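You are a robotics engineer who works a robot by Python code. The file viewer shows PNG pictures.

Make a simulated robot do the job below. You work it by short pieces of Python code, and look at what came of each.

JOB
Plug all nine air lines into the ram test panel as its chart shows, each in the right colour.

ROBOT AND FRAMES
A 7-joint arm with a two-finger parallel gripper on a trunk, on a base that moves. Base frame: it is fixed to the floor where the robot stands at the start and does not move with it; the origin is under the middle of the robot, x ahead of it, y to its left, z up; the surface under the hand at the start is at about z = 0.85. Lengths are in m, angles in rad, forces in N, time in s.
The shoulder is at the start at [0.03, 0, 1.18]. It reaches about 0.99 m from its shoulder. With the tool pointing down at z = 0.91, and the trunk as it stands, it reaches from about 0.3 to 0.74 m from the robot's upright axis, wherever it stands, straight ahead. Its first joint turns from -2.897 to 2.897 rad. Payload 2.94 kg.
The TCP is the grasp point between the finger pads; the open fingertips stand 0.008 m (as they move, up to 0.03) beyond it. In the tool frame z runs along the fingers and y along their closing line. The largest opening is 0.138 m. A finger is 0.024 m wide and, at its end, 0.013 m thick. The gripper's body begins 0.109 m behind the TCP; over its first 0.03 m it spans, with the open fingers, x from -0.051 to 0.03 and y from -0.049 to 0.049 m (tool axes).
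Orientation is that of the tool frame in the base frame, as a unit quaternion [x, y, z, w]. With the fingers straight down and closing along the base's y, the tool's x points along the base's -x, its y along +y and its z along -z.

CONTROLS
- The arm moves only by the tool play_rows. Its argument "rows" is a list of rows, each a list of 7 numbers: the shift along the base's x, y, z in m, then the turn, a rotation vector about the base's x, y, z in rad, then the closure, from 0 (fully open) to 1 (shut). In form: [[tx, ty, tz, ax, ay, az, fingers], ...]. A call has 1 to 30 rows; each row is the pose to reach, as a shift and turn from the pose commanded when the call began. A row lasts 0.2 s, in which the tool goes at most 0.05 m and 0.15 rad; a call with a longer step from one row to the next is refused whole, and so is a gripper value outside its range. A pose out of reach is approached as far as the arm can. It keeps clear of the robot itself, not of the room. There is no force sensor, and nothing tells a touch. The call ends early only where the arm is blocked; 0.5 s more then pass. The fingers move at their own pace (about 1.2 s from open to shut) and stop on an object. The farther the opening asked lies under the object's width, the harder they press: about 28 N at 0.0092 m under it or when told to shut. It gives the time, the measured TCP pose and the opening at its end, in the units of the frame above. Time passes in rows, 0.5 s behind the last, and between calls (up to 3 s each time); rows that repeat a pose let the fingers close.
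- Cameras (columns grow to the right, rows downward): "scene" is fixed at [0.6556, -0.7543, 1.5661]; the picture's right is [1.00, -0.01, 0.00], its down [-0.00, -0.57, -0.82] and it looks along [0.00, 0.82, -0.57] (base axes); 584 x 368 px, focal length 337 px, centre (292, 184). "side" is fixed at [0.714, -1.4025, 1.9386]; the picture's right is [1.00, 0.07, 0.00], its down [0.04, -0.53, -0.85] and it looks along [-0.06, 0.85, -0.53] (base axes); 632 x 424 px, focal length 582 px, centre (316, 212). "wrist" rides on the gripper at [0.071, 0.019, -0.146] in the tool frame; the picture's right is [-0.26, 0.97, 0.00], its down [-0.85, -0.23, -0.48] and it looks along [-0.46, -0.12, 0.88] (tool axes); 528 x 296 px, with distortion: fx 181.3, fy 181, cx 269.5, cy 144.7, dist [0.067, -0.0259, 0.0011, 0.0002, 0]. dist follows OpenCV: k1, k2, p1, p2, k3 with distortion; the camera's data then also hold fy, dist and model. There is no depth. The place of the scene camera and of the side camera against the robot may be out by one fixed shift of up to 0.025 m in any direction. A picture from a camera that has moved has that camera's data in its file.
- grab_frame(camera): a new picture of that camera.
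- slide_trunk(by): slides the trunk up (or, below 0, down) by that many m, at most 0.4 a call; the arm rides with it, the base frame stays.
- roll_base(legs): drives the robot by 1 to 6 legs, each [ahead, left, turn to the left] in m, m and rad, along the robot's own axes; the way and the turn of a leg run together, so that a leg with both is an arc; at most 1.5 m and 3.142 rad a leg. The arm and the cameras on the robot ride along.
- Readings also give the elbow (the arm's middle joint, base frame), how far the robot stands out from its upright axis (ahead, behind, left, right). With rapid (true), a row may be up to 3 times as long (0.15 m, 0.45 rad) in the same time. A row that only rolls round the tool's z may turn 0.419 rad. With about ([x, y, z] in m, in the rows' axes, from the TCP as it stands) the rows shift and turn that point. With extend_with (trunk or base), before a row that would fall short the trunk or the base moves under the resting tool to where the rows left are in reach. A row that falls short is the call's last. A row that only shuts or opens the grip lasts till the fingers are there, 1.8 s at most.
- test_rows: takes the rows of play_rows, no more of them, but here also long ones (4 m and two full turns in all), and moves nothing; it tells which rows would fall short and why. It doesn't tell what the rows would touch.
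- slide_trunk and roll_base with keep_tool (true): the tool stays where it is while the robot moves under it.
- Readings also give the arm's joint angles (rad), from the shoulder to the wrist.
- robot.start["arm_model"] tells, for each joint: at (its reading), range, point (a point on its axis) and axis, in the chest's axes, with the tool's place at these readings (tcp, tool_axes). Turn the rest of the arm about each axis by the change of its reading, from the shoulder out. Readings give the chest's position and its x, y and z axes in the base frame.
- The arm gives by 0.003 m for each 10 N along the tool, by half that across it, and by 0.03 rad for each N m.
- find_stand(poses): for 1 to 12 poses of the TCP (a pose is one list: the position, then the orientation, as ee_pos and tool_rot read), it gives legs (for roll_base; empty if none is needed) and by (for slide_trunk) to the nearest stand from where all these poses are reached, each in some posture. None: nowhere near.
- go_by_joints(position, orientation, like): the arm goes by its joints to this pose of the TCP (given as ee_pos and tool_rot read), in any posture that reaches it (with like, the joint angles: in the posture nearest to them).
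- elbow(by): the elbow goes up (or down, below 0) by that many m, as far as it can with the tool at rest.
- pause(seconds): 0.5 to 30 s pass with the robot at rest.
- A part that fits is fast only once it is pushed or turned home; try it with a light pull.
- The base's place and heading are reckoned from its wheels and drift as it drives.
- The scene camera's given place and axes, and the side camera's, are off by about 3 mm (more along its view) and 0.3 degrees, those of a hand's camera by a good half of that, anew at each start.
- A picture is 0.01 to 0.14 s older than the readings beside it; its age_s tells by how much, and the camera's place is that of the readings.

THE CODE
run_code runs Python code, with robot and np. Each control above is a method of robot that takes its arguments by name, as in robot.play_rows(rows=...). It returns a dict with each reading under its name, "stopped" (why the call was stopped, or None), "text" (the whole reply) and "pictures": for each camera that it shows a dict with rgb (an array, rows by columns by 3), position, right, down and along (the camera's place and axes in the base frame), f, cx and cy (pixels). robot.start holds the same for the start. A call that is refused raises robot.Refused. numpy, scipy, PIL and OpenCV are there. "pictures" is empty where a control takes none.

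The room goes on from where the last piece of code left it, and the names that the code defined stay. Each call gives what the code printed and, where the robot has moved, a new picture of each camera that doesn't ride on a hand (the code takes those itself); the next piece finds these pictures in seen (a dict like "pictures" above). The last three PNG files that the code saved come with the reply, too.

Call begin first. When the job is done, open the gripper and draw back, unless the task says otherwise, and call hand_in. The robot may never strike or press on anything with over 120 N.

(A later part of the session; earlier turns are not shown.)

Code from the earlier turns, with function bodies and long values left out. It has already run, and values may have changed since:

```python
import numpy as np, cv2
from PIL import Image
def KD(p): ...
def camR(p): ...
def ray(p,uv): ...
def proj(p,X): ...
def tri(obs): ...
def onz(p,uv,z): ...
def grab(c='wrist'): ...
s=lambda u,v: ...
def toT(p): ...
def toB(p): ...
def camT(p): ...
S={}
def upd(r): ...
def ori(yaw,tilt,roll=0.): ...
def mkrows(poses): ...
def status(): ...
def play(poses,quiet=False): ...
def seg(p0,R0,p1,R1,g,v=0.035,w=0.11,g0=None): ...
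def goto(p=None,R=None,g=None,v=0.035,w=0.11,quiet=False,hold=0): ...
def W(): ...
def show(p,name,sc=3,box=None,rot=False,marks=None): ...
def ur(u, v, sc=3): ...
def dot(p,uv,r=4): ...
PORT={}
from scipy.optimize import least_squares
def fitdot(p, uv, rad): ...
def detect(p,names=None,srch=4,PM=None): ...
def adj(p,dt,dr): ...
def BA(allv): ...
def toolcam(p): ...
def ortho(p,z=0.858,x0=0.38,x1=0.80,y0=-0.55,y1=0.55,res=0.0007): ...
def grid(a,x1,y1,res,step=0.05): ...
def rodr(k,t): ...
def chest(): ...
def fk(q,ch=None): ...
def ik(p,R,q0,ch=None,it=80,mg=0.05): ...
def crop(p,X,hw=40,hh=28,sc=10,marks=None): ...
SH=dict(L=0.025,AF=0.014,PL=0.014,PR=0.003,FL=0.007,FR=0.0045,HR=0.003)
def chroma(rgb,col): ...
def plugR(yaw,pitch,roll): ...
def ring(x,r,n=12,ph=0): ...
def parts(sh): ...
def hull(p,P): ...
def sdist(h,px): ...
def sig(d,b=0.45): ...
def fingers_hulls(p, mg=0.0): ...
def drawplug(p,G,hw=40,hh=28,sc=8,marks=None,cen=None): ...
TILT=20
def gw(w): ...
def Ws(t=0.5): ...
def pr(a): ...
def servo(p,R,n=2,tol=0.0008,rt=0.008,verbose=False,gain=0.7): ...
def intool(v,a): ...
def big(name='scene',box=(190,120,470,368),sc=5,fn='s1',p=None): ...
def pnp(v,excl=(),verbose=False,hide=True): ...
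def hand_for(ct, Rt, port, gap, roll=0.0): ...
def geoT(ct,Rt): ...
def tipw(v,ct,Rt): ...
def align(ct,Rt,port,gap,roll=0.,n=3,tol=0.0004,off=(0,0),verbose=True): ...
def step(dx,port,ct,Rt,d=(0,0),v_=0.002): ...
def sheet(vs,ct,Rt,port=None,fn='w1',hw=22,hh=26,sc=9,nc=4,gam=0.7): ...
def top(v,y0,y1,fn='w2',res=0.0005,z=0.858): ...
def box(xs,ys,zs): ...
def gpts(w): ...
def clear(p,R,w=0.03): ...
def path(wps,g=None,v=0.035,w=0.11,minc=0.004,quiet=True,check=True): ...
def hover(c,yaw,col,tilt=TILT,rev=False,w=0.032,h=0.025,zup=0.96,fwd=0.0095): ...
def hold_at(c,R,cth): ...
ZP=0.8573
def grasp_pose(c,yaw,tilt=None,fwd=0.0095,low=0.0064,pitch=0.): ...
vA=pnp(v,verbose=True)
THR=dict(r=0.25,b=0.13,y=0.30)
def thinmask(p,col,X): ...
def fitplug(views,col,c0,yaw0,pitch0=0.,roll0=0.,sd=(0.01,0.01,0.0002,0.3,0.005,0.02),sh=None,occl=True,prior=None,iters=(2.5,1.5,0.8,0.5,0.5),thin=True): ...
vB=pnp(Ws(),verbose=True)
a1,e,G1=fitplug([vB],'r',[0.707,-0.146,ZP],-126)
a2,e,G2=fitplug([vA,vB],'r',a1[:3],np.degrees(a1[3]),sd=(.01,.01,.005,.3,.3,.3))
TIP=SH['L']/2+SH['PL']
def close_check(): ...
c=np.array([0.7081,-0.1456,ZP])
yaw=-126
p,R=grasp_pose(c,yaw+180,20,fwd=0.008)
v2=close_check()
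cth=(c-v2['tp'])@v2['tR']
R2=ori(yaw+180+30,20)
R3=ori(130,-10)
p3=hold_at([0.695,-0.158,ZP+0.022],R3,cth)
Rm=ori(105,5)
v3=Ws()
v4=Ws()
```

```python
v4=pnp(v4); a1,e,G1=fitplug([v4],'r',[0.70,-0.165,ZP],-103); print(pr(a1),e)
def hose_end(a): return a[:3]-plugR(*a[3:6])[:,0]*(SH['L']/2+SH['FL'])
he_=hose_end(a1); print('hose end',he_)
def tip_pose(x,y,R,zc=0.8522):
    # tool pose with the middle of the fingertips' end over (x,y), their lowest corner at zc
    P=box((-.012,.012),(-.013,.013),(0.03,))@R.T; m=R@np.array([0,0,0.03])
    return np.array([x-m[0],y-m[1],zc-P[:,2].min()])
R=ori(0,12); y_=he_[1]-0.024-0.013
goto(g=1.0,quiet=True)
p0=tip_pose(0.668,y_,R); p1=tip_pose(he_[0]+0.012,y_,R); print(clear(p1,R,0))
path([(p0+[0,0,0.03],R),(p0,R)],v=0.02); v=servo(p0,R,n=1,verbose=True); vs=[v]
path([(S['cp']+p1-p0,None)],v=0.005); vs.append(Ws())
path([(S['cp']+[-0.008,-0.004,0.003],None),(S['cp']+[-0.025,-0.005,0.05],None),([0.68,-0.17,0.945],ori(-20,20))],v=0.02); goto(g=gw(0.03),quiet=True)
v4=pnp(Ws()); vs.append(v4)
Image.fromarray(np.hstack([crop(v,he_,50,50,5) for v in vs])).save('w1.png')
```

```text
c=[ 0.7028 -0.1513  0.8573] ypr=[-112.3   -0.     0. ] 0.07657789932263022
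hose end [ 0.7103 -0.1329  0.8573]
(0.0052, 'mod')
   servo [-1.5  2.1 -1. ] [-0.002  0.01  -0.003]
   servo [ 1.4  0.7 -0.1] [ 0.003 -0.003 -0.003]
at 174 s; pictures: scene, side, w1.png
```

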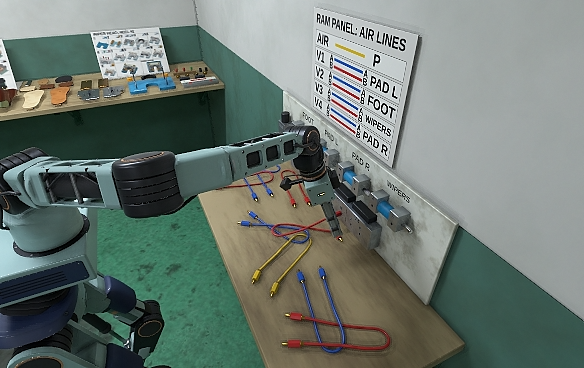

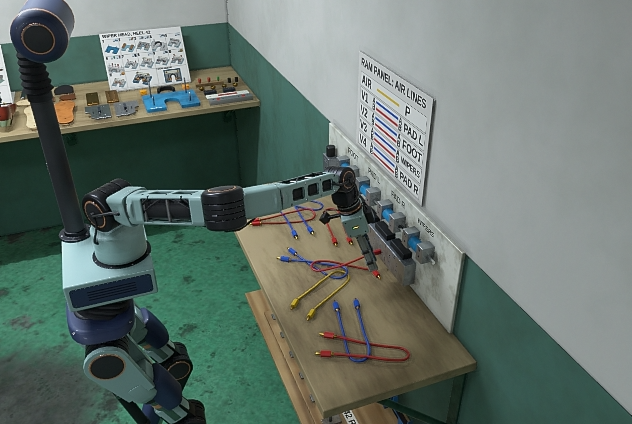

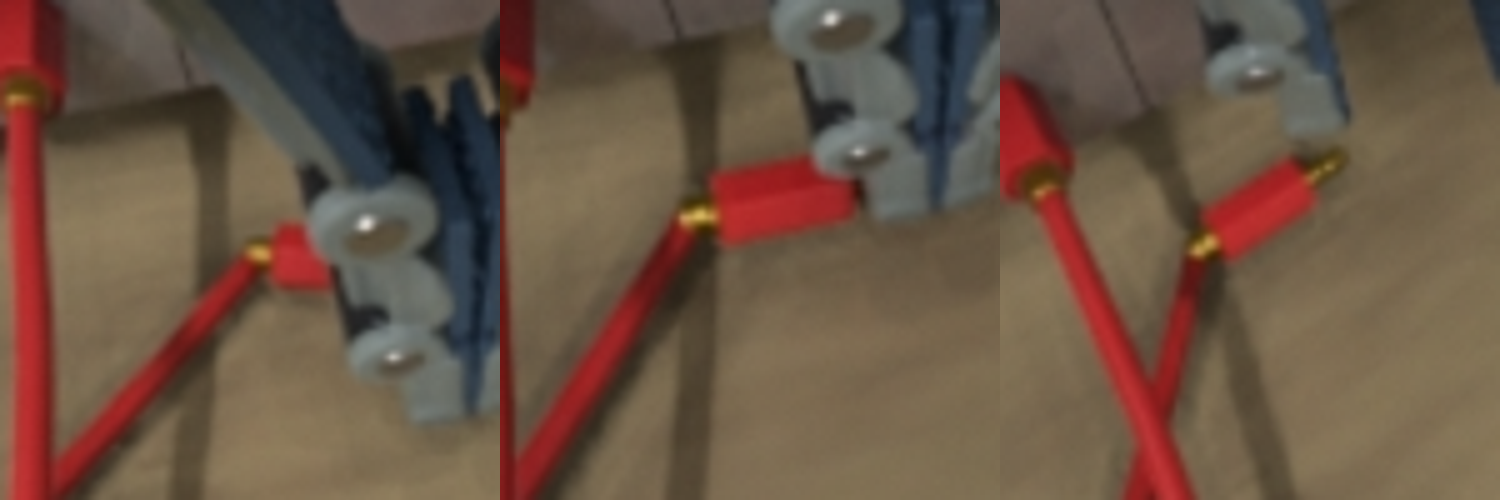

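```python
a1,e,G1=fitplug([v4],'r',[0.725,-0.15,ZP],-78); print(pr(a1),e,hose_end(a1))
for t in (15,25,35,45):
    p,R=grasp_pose(a1[:3],np.degrees(a1[3]),t); print(t,clear(p,R,0.024))
Image.fromarray(drawplug(v4,G1,60,40,8)).save('w1.png')
```

```text
c=[ 0.718  -0.1405  0.8573] ypr=[-87.5  -0.    0.1] 0.06940271022265085 [ 0.7172 -0.1207  0.8573]
15 (-0.0181, 'body')
25 (-0.0171, 'body')
35 (-0.0161, 'body')
45 (-0.0152, 'body')
at 174 s; pictures: w1.png
```

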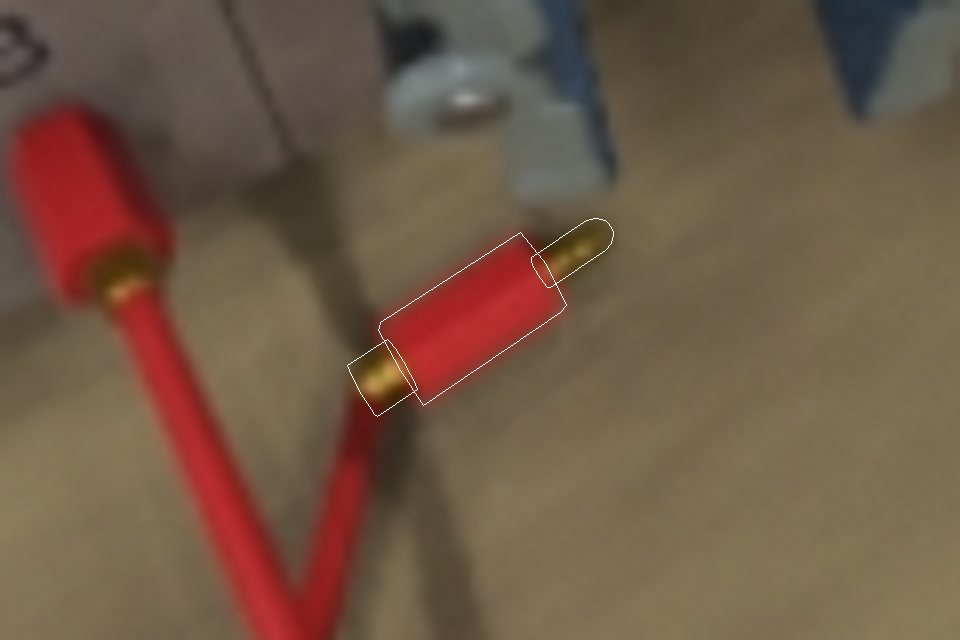

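```python
def pick(c,yaw,col,tilt=TILT,w=0.030,zup=0.96,h=0.025,fwd=0.0095,go=True):
    v0,a,G=hover(c,yaw,col,tilt,False,w,h,zup,fwd)
    if np.linalg.norm(a[:2]-np.array(c)[:2])>0.012 or abs(np.degrees(a[3])-yaw)>20:
        Image.fromarray(drawplug(v0,G,60,45,8)).save('w1.png'); raise RuntimeError('fit is far from the guess')
    return descend(v0,a,col,tilt,w,h,fwd)
def descend(v0,a,col,tilt=TILT,w=0.030,h=0.025,fwd=0.0095):
    p,R=grasp_pose(a[:3],np.degrees(a[3]),tilt,fwd=fwd); err=v0['tp']-S['cp']
    path([(p-err+[0,0,0.012],R),(p-err+[0,0,0.0012],R)],v=0.012,minc=0.001)
    v1=servo(p,R,n=2)
    a1,e,G1=fitplug([v1],col,a[:3],np.degrees(a[3]),iters=(1.5,.8,.5)); print('low',pr(a1),round(e,3),'corner z',round((v1['tp']+v1['tR']@[.012,0,.03])[2],4),intool(v1,a1)[0])
    v2=close_check()
    cw=0.5*(a[:3]+a1[:3]); tp=0.5*(v1['tp']+v2['tp']); ct=(cw-tp)@v2['tR']; print('ct from world',ct,' from low view',intool(v1,a1)[0])
    ct=intool(v1,a1)[0]; ct[1]=0.0008
    ax=v2['tR'].T@plugR(*a1[3:6])[:,0]; Rt=ori(0,np.degrees(np.arctan2(ax[2],-ax[0]))).T
    return ct,Rt,[v0,v1,v2]
path([([0.66,-0.2,0.96],ori(0,20))])
ct,Rt,vs=pick([0.6089,-0.246,ZP],75,'b')
path([(S['cp']+[0,0,0.02],None)],v=0.01); vs.append(Ws())
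sheet(vs,ct,Rt);
```

```text
clear at grasp (0.0199, 'kn')
c=[ 0.6062 -0.2473  0.8573] ypr=[74.9 -0.   0.1] 0.092 t=179.9 p=[ 0.6048 -0.2581  0.9075] err_mm=[-1.  -0.5 -0.7] roterr=[ 0.003  0.001 -0.001] w=0.0298 q=[ 1.08  1.54  1.54  1.03 -1.19  1.48 -1.37]
low c=[ 0.6061 -0.2474  0.8573] ypr=[75.6 -0.   0.1] 0.101 corner z 0.8519 [-0.0011  0.      0.0291]
closed t=185.1 p=[ 0.6036 -0.2576  0.8835] err_mm=[-0.5 -1.  -0.3] roterr=[0.005 0.002 0.001] w=0.016 q=[ 1.08  1.57  1.51  1.04 -1.2   1.45 -1.38]
ct from world [-0.0011  0.      0.029 ]  from low view [-0.0011  0.      0.0291]
at 187 s; pictures: scene, side, w1.png
```

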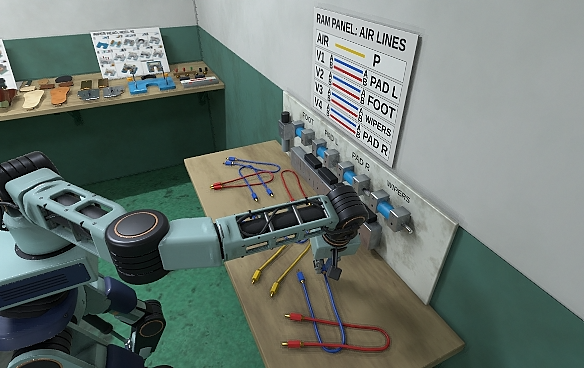

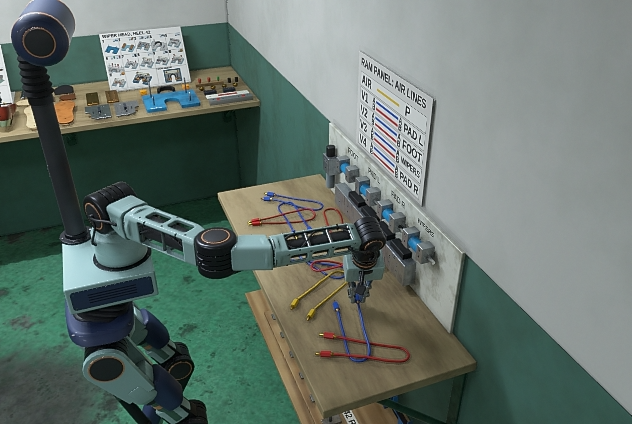

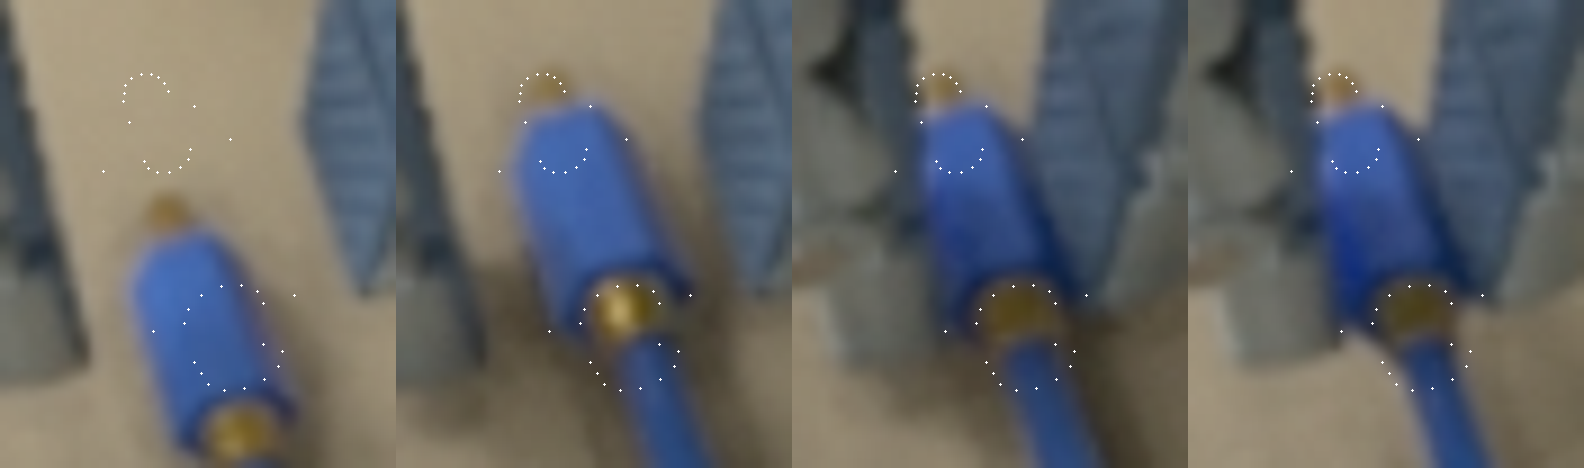

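```python
def both(sc=3):
    a=camT(grab('scene'))['rgb'][100:368,190:470]; b=camT(grab('side'))['rgb'][150:418,200:480]
    return cv2.resize(np.hstack([a,b]),None,fx=sc,fy=sc,interpolation=cv2.INTER_CUBIC)
ims=[]
path([(S['cp']+[0.005,0.05,0.03],None)],v=0.015)
path([([0.62,-0.21,1.02],None)],v=0.02); Ws(); ims.append(both())
path([([0.62,-0.21,1.14],None)],v=0.02); v=Ws(1.0); ims.append(both())
Image.fromarray(np.vstack(ims)).save('s1.png'); show(v,'w1',rot=True); print(status())
```

```text
t=192.5 p=[ 0.6197 -0.2114  1.1408] err_mm=[-0.3 -1.4  0.8] roterr=[ 0.005  0.002 -0.001] w=0.016 q=[ 0.9   1.23  1.67  0.78 -1.04  1.8  -1.28]
at 193 s; pictures: scene, side, s1.png, w1.png
```

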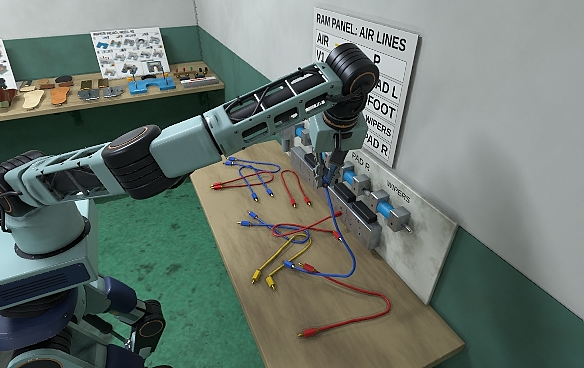

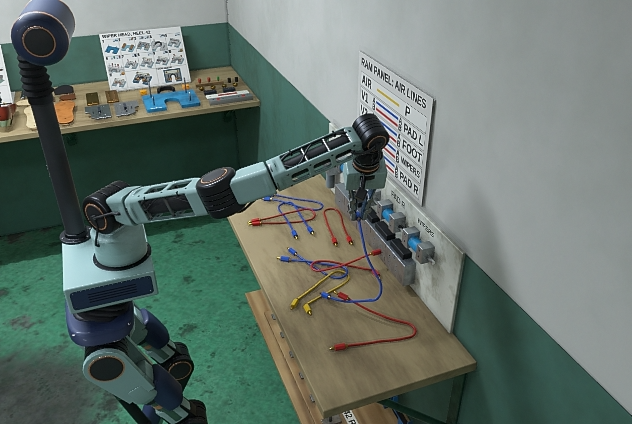

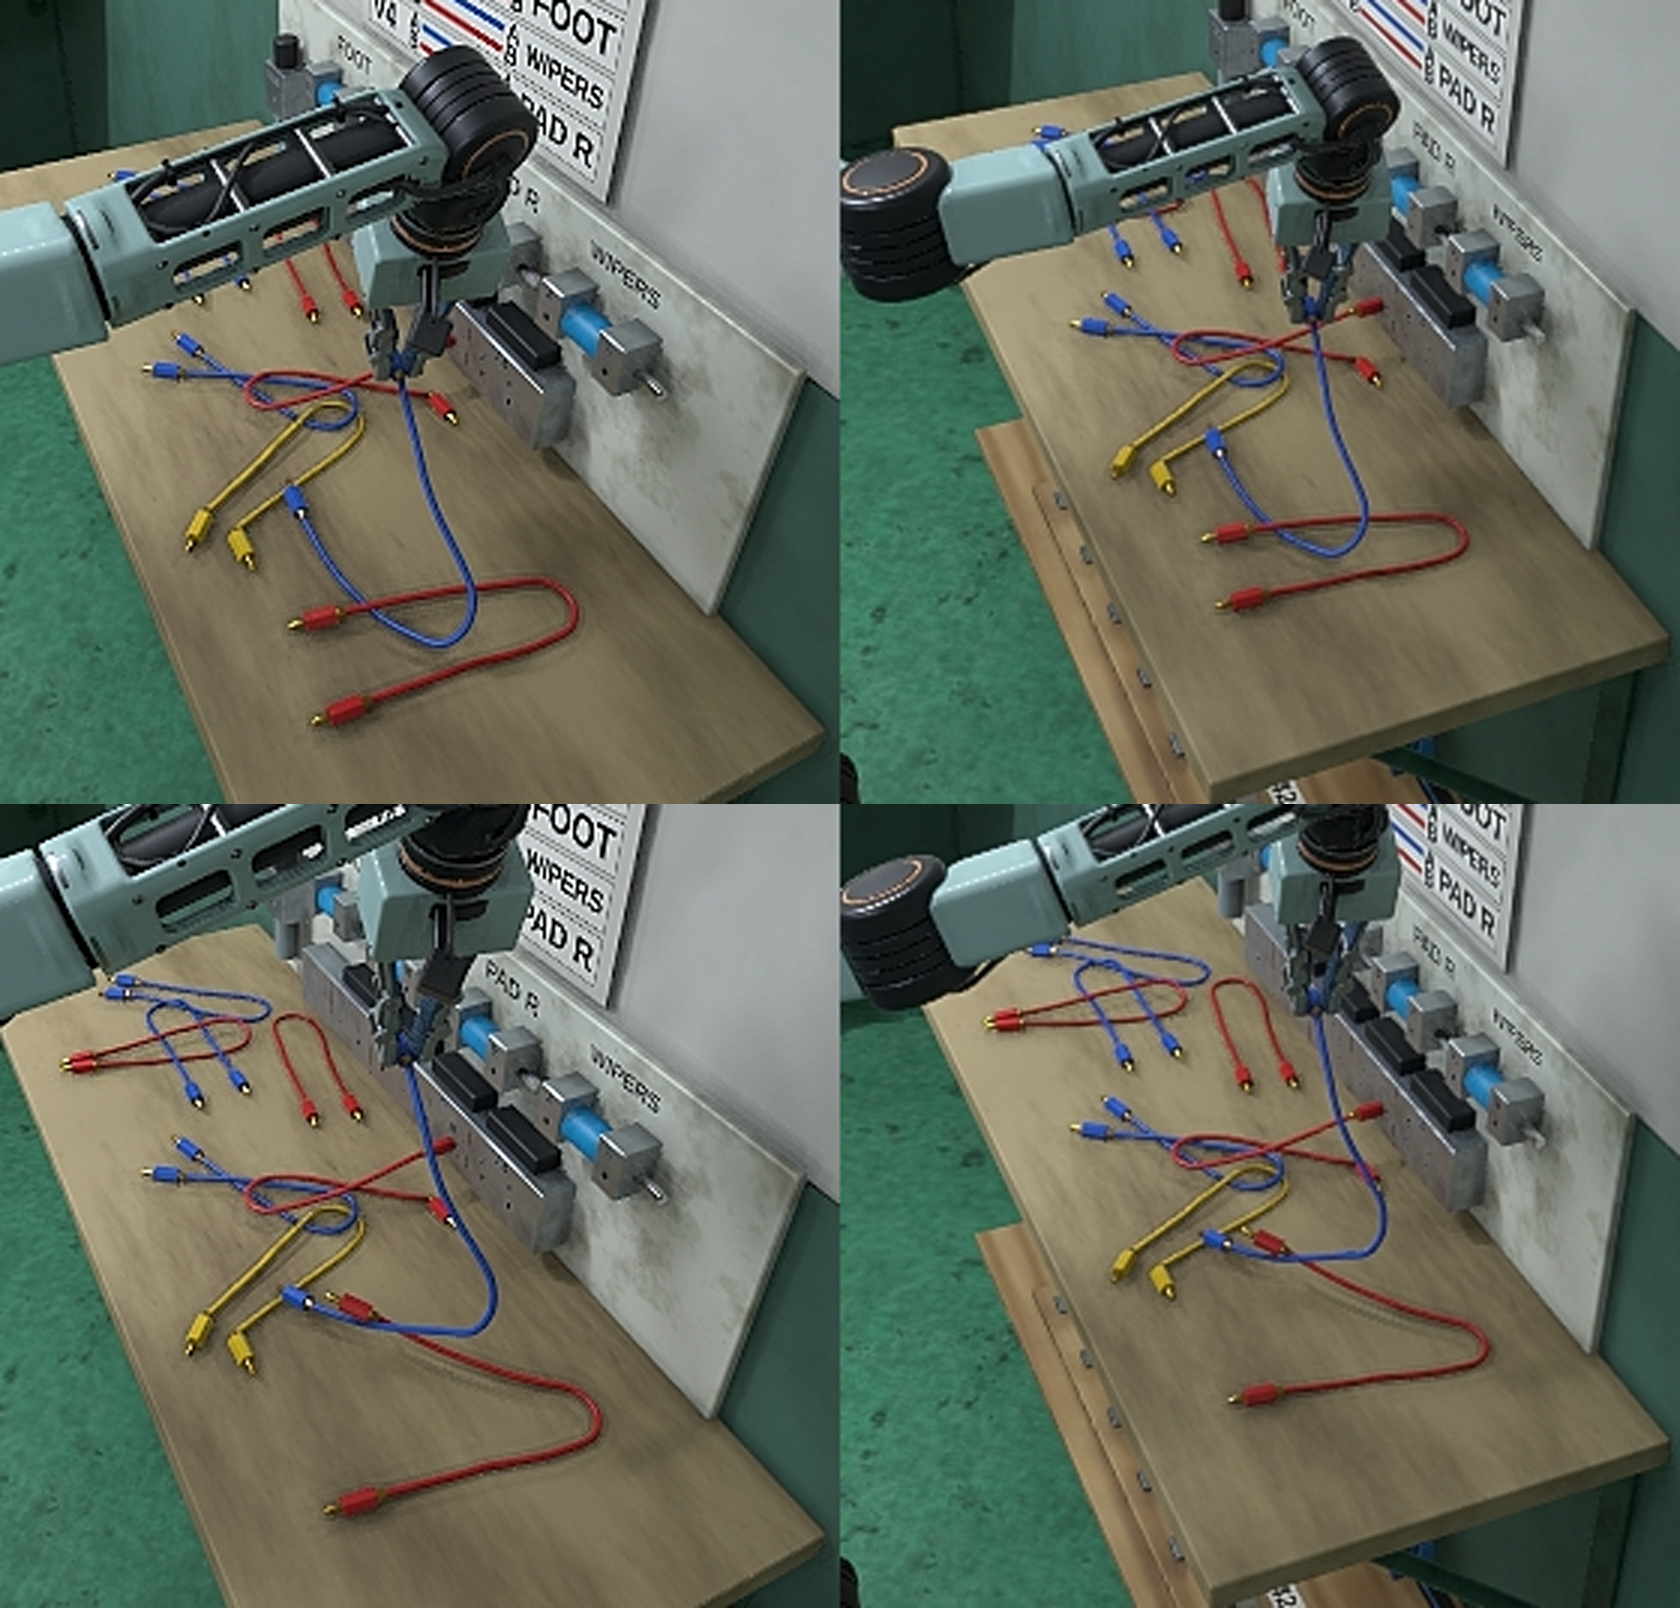

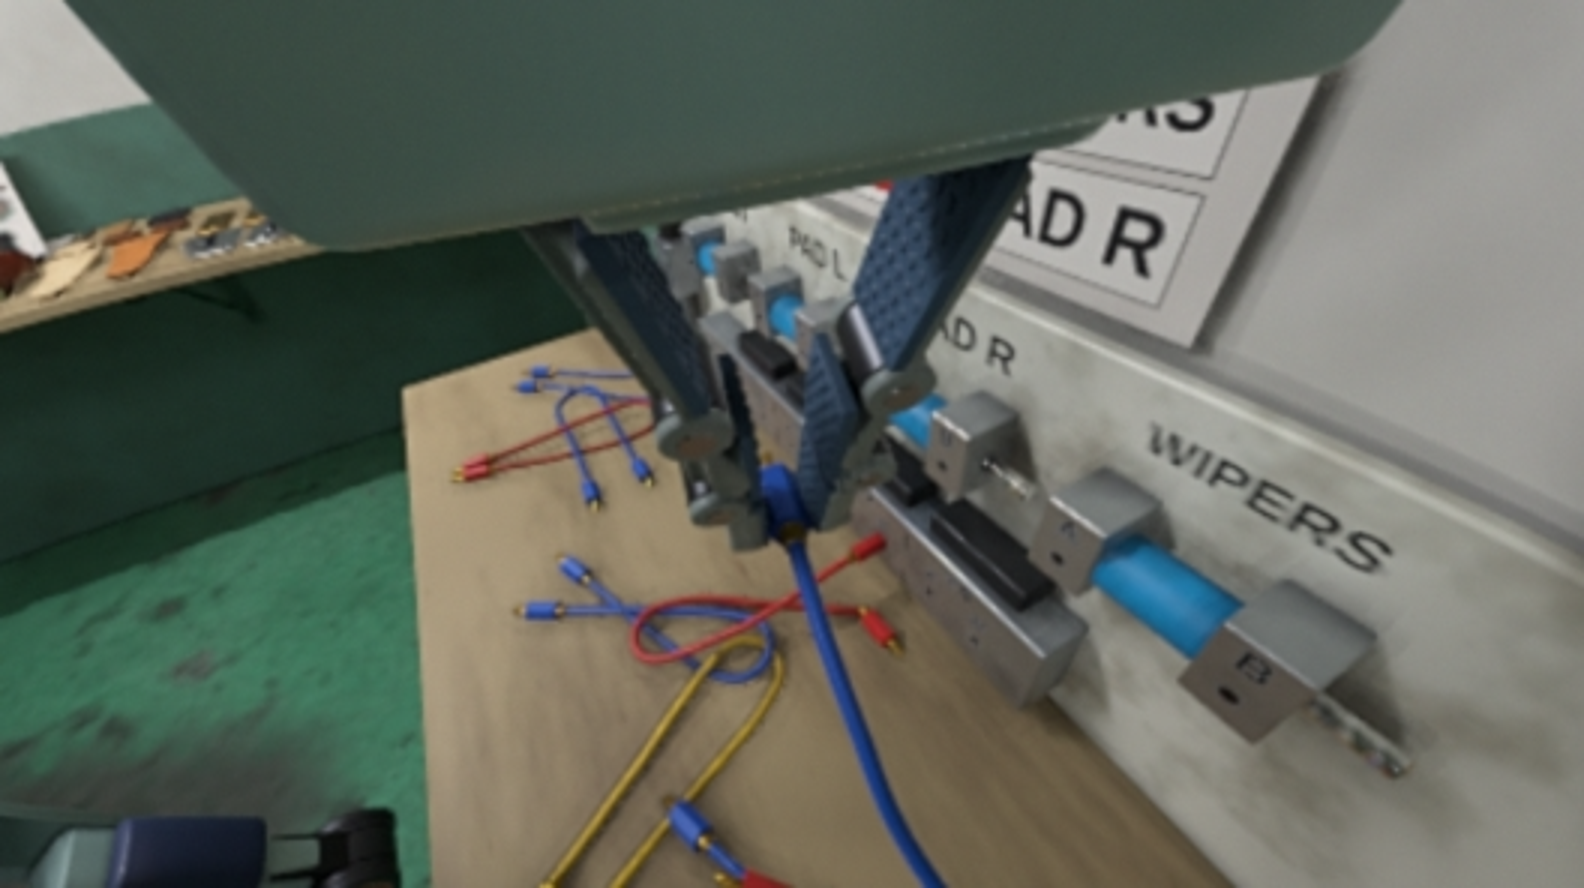

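```python
ims=[]
path([([0.60,-0.21,1.10],ori(10,20))],v=0.02,w=0.08); Ws(); ims.append(both())
path([([0.62,-0.23,1.22],ori(0,20))],v=0.02); v=Ws(1.0); ims.append(both())
Image.fromarray(np.vstack(ims)).save('s1.png'); show(v,'w1',rot=True); print(status())
```

```text
t=200.2 p=[ 0.6209 -0.2315  1.2197] err_mm=[ 0.9 -1.5 -0.3] roterr=[ 0.006 -0.003  0.006] w=0.016 q=[ 1.1   0.94  1.57  1.15 -1.02  1.47  0.12]
at 201 s; pictures: scene, side, s1.png, w1.png
```

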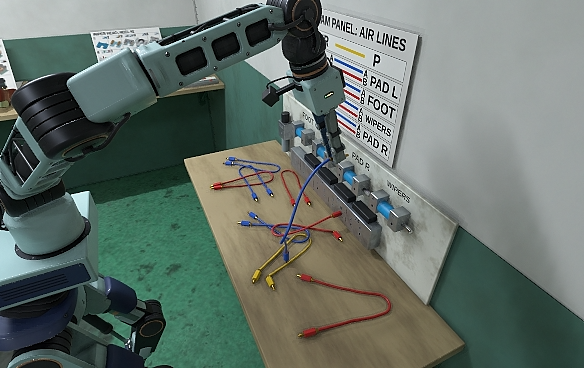

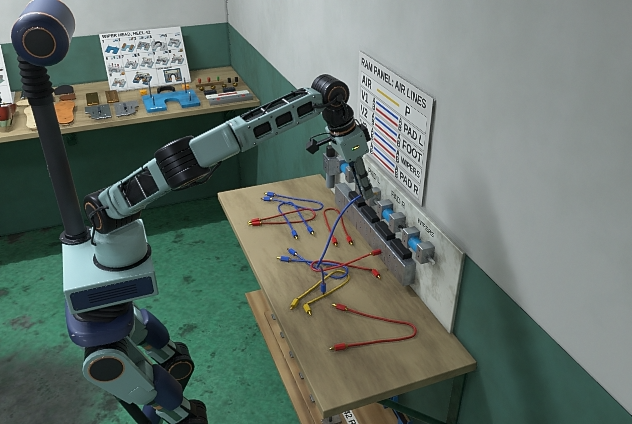

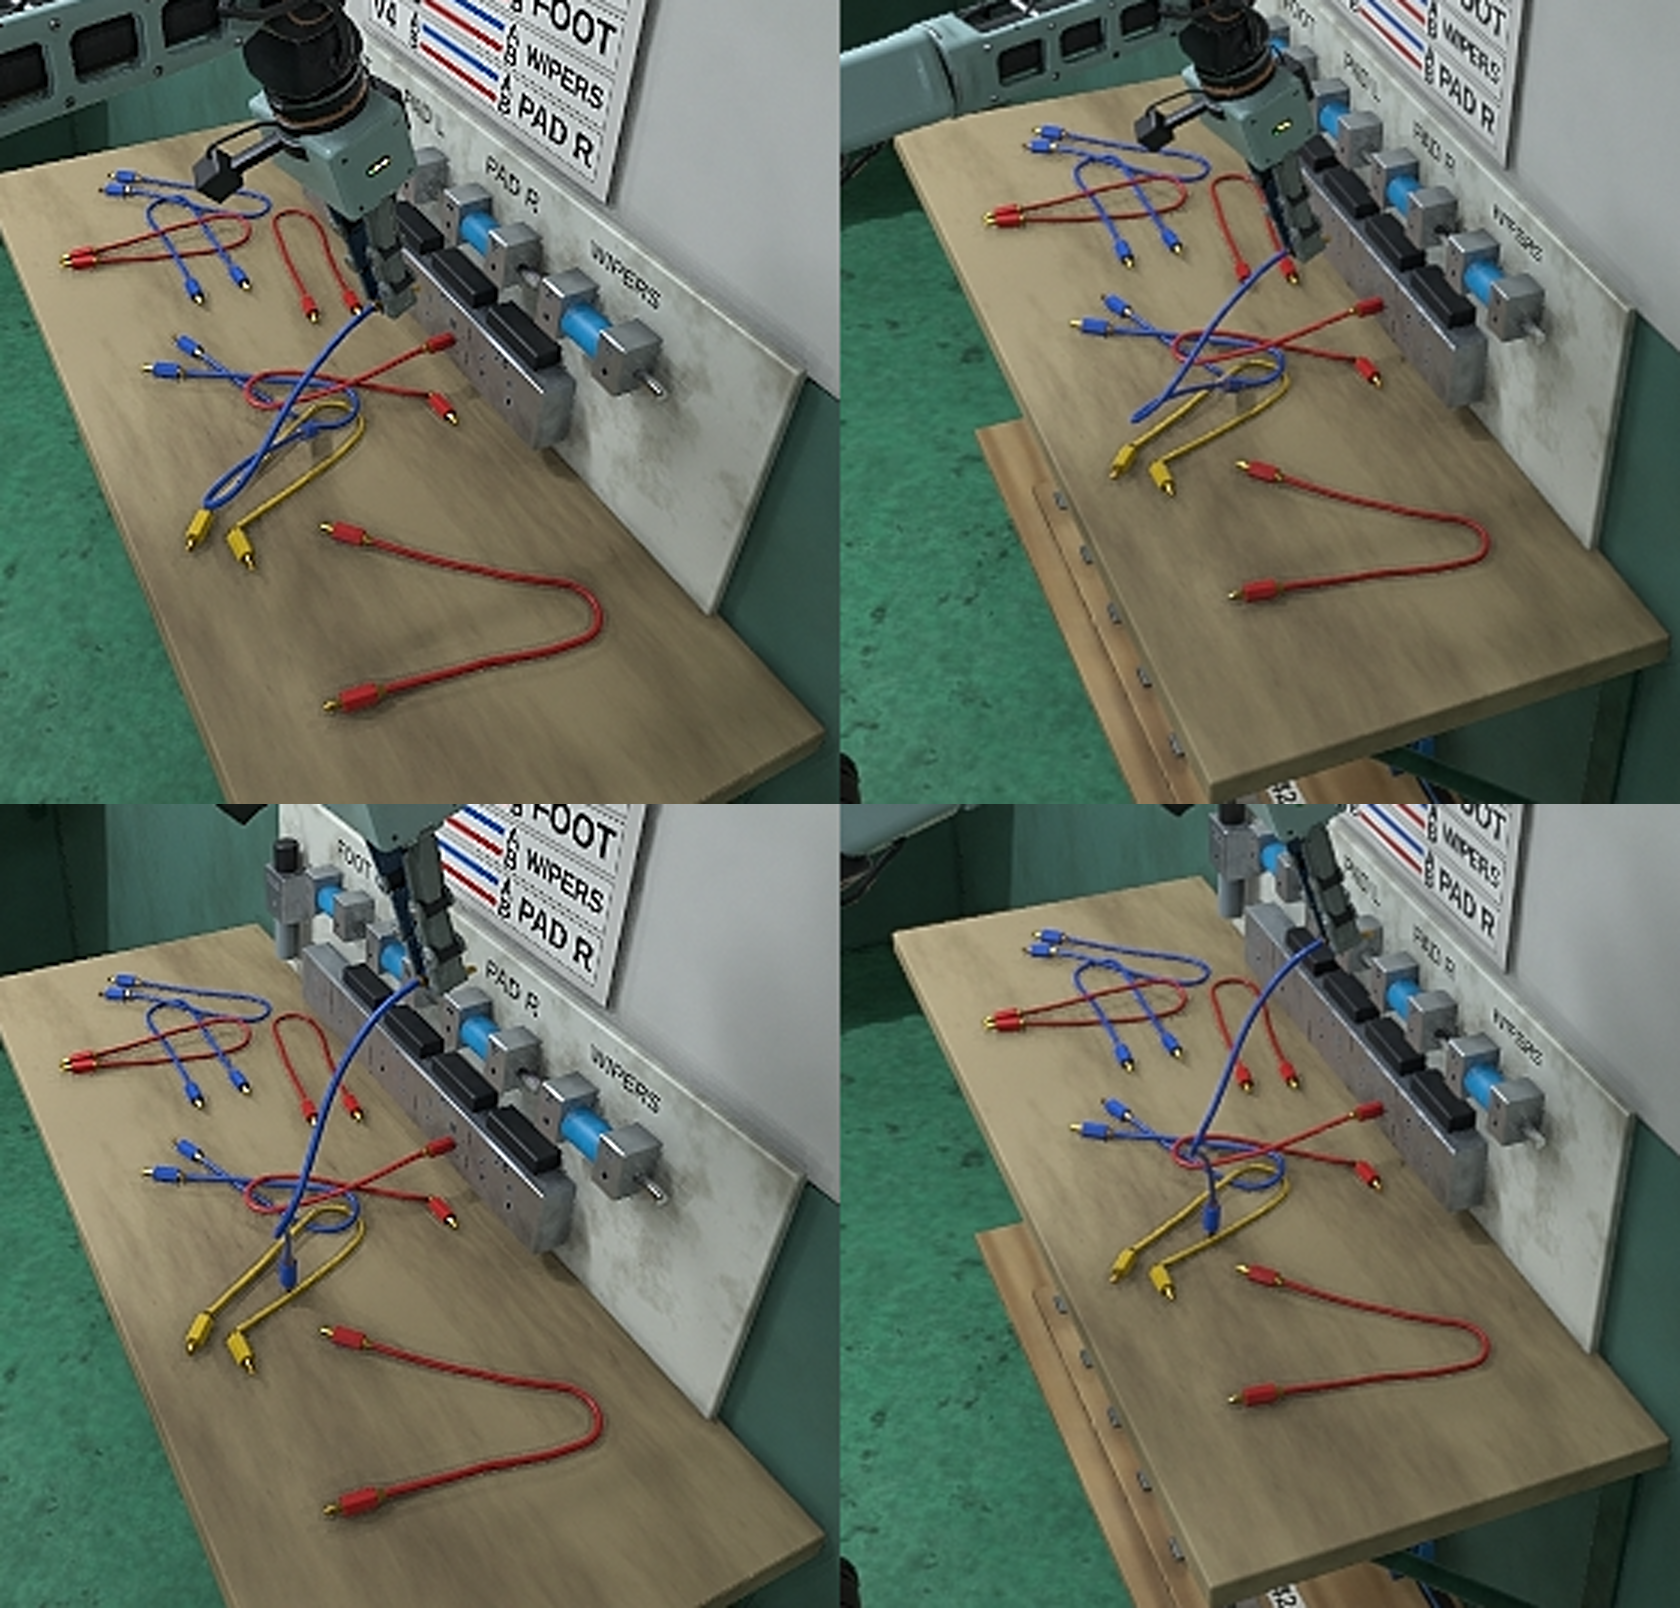

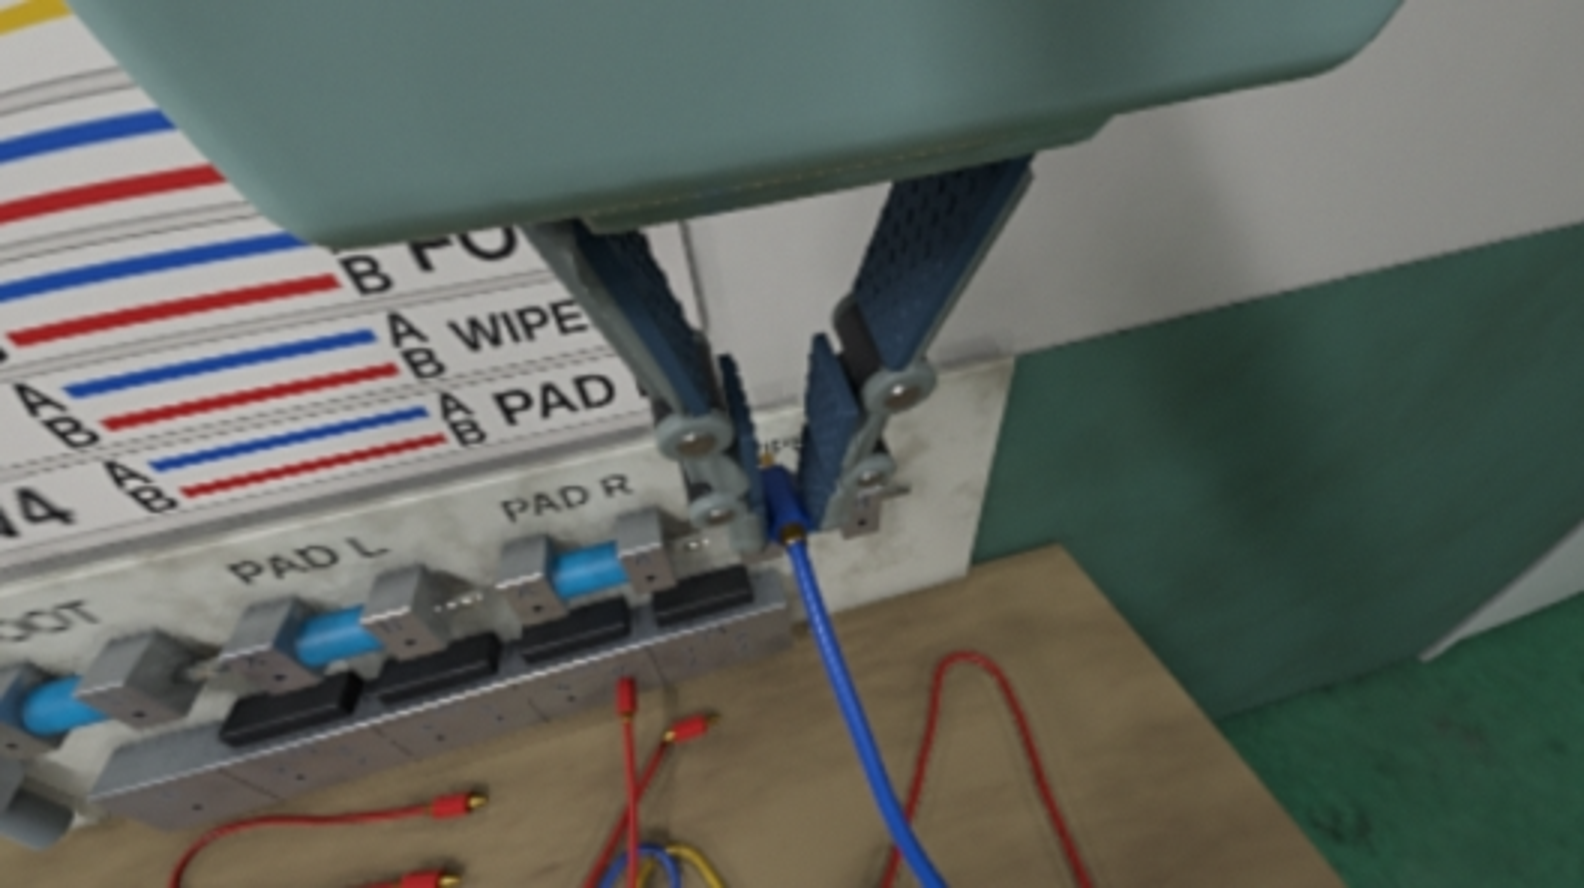

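```python
def fixed(): return camT(grab('scene')),camT(grab('side'))
def both(sc=3,marks=None,cams=None,boxes=((190,60,470,340),(200,110,480,390))):
    cams=cams or fixed(); out=[]
    for c,b in zip(cams,boxes):
        out.append(show(c,None,sc=sc,box=b,marks=None if marks is None else proj(c,marks)))
    return np.hstack(out)
def plug_at(c,yaw,pitch,ct,Rt,roll=0):
    ax=Rt[:,0]; t=np.degrees(np.arctan2(ax[2],-ax[0])); R=ori(yaw,t+pitch,roll); return np.array(c)-R@ct,R
path([plug_at([0.66,-0.20,1.26],0,20,ct,Rt),plug_at([0.70,-0.04,1.26],0,40,ct,Rt)],v=0.02,w=0.06); v=Ws(2.0); print(status())
cams=fixed()
mk=[PORT[k] for k in ('WA','WB','RB','V4B','V4A')]+[v['tp']+v['tR']@ct]
Image.fromarray(both(3,mk,cams)).save('s1.png')
```

```text
t=206.9 p=[ 0.6736 -0.0439  1.2736] err_mm=[-0.7 -3.1  0.1] roterr=[0.006 0.003 0.003] w=0.016 q=[ 1.28  0.66  1.65  1.86 -1.55  0.6   1.07]
at 207 s; pictures: scene, side, s1.png
```

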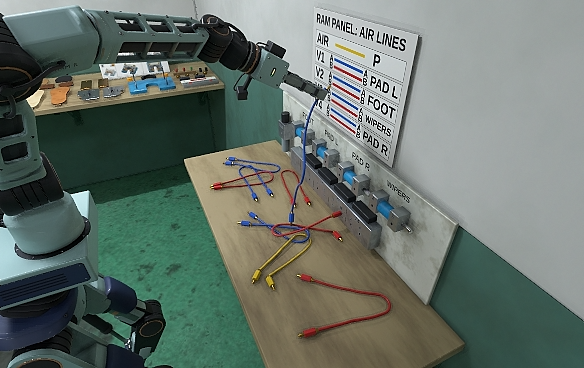

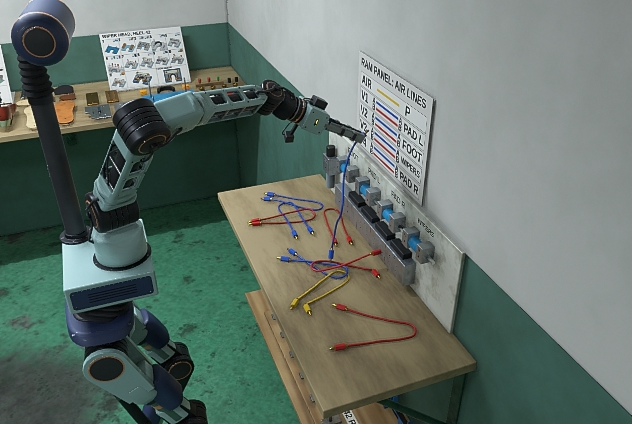

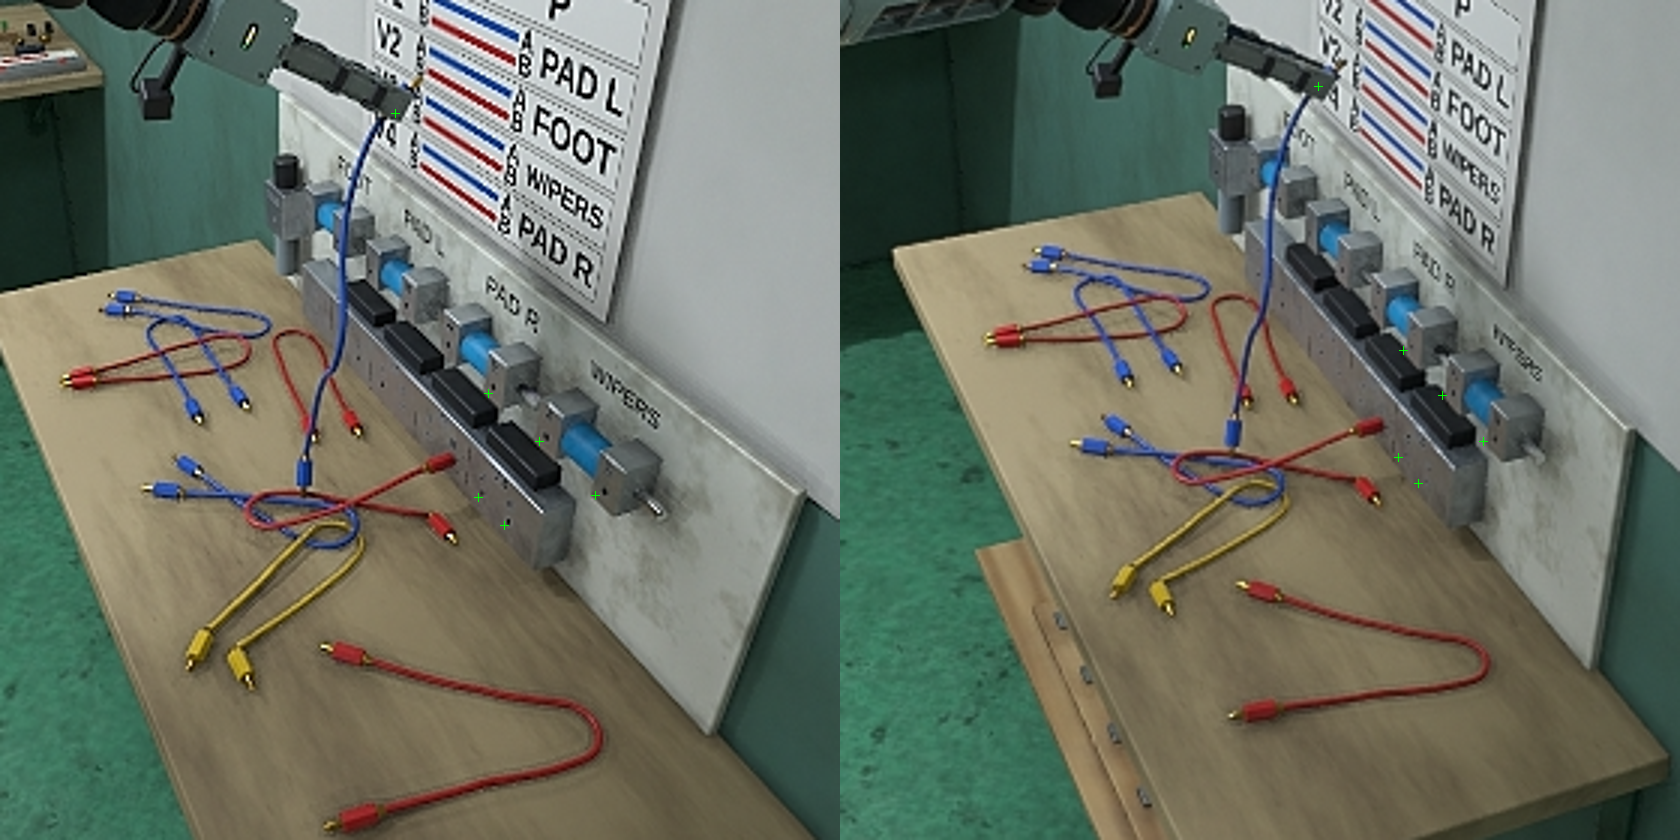

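```python
def px(u,v,i,sc=3,boxes=((190,60,470,340),(200,110,480,390))):
    b=boxes[i]; return (b[0]+(u-i*280*sc+.5)/sc-.5,b[1]+(v+.5)/sc-.5)
KN=[(PORT['WB'],(606,489),(1498,438)),(PORT['WA'],(545,437),(1455,393)),(PORT['RB'],(494,387),(1416,348)),(PORT['V4B'],(508,521),(1432,479)),
 (PORT['V3B']-[0.013,0,0],(438,463),(1368,427)),([0.718,-0.1405,ZP],(442,525),(1369,489)),([0.618,0.143,ZP],(238,395),(1170,360)),([0.562,0.140,ZP],(191,408),(1123,372)),
 ([0.565,0.42,ZP],(124,296),(1048,252)),([0.487,0.025,ZP],(165,489),(1094,445)),([0.716,0.05,ZP],(350,421),(1287,388)),(v['tp']+v['tR']@(ct+Rt[:,0]*(TIP-0.004)),(417,81),(1340,66))]
FC=[]
for i in (0,1):
    X=np.array([k[0] for k in KN]); U=np.array([px(*k[1+i],i) for k in KN])
    so=least_squares(lambda e:np.r_[(proj(adj(cams[i],e[:3],e[3:]),X)-U).ravel()/0.4,e[:3]/0.02,e[3:]/0.01],np.zeros(6),x_scale=0.01); FC.append(so.x); print(so.x,np.abs(so.fun[:-6]).max()*0.4)
def fixed(): return [adj(camT(grab(n)),e[:3],e[3:]) for n,e in zip(('scene','side'),FC)]
cams=fixed()
print(tri([(cams[0],px(303,471,0)),(cams[1],px(1233,433,1))]))
```

```text
[-0.0118 -0.0014  0.0189 -0.0081  0.0117  0.0003] 0.9226726472813596
[-0.0284 -0.0155  0.0177 -0.0097  0.013   0.0119] 1.0520992951304606
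(array([ 0.6196, -0.0275,  0.8755]), [0.000520788092599204, 0.0005207880925992302])
at 207 s; pictures: none, as the robot has not moved
```

```python
path([plug_at([0.70,-0.04,1.31],0,50,ct,Rt),plug_at([0.745,-0.015,1.31],0,65,ct,Rt)],v=0.015,w=0.06); v=Ws(2.0); print(status())
cams=fixed()
Image.fromarray(both(3,None,cams)).save('s1.png')
```

```text
t=211.3 p=[ 0.7157 -0.0174  1.3118] err_mm=[-0.3 -1.6  0.4] roterr=[-0.002 -0.002 -0.001] w=0.016 q=[ 1.14  0.9   1.62  1.97 -2.58  0.78  1.78]
at 212 s; pictures: scene, side, s1.png
```

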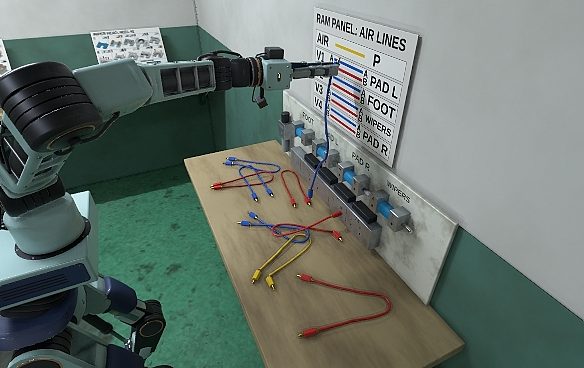

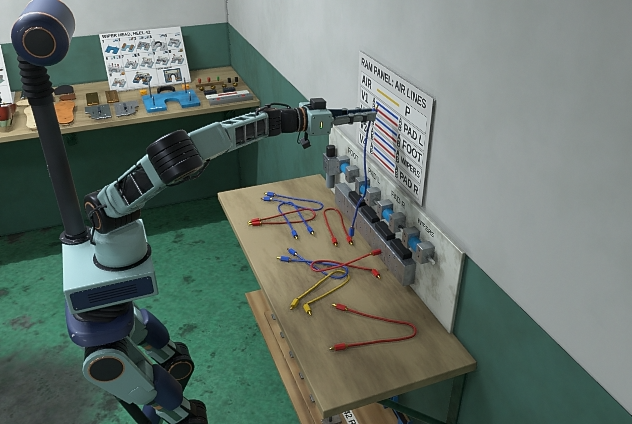

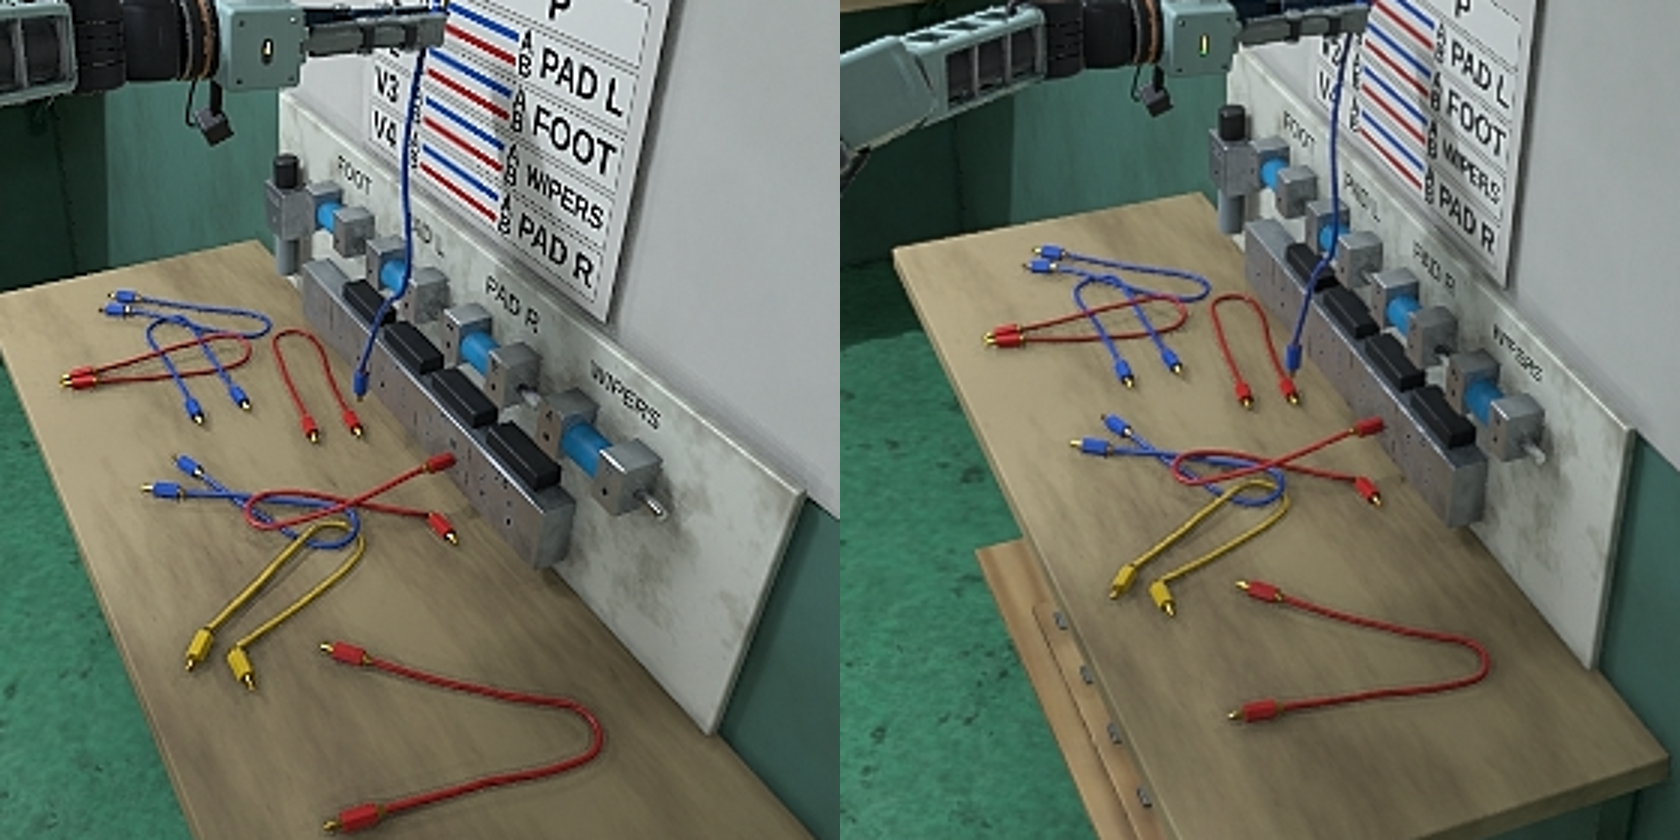

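```python
print(tri([(cams[0],px(361,383,0)),(cams[1],px(1293,356,1))]))
ims=[]
path([plug_at([0.745,-0.015,1.275],0,65,ct,Rt),plug_at([0.715,-0.02,1.22],0,50,ct,Rt)],v=0.012,w=0.05); Ws(); ims.append(both(2))
path([plug_at([0.70,-0.03,1.13],0,20,ct,Rt)],v=0.015,w=0.06); Ws(); ims.append(both(2))
path([plug_at([0.70,-0.05,1.0],0,0,ct,Rt)],v=0.015,w=0.06); v=Ws(); ims.append(both(2))
Image.fromarray(np.vstack(ims)).save('s1.png'); show(v,'w1',rot=True); print(status())
```

```text
(array([0.7177, 0.0365, 0.9103]), [0.005015361747634386, 0.005015361747634193])
t=223.3 p=[ 0.6884 -0.053   1.0271] err_mm=[-0.5 -2.2  0.2] roterr=[ 0.002 -0.003  0.003] w=0.016 q=[ 0.77  1.02  1.24  1.44 -1.16  1.06  0.57]
at 223 s; pictures: scene, side, s1.png, w1.png
```

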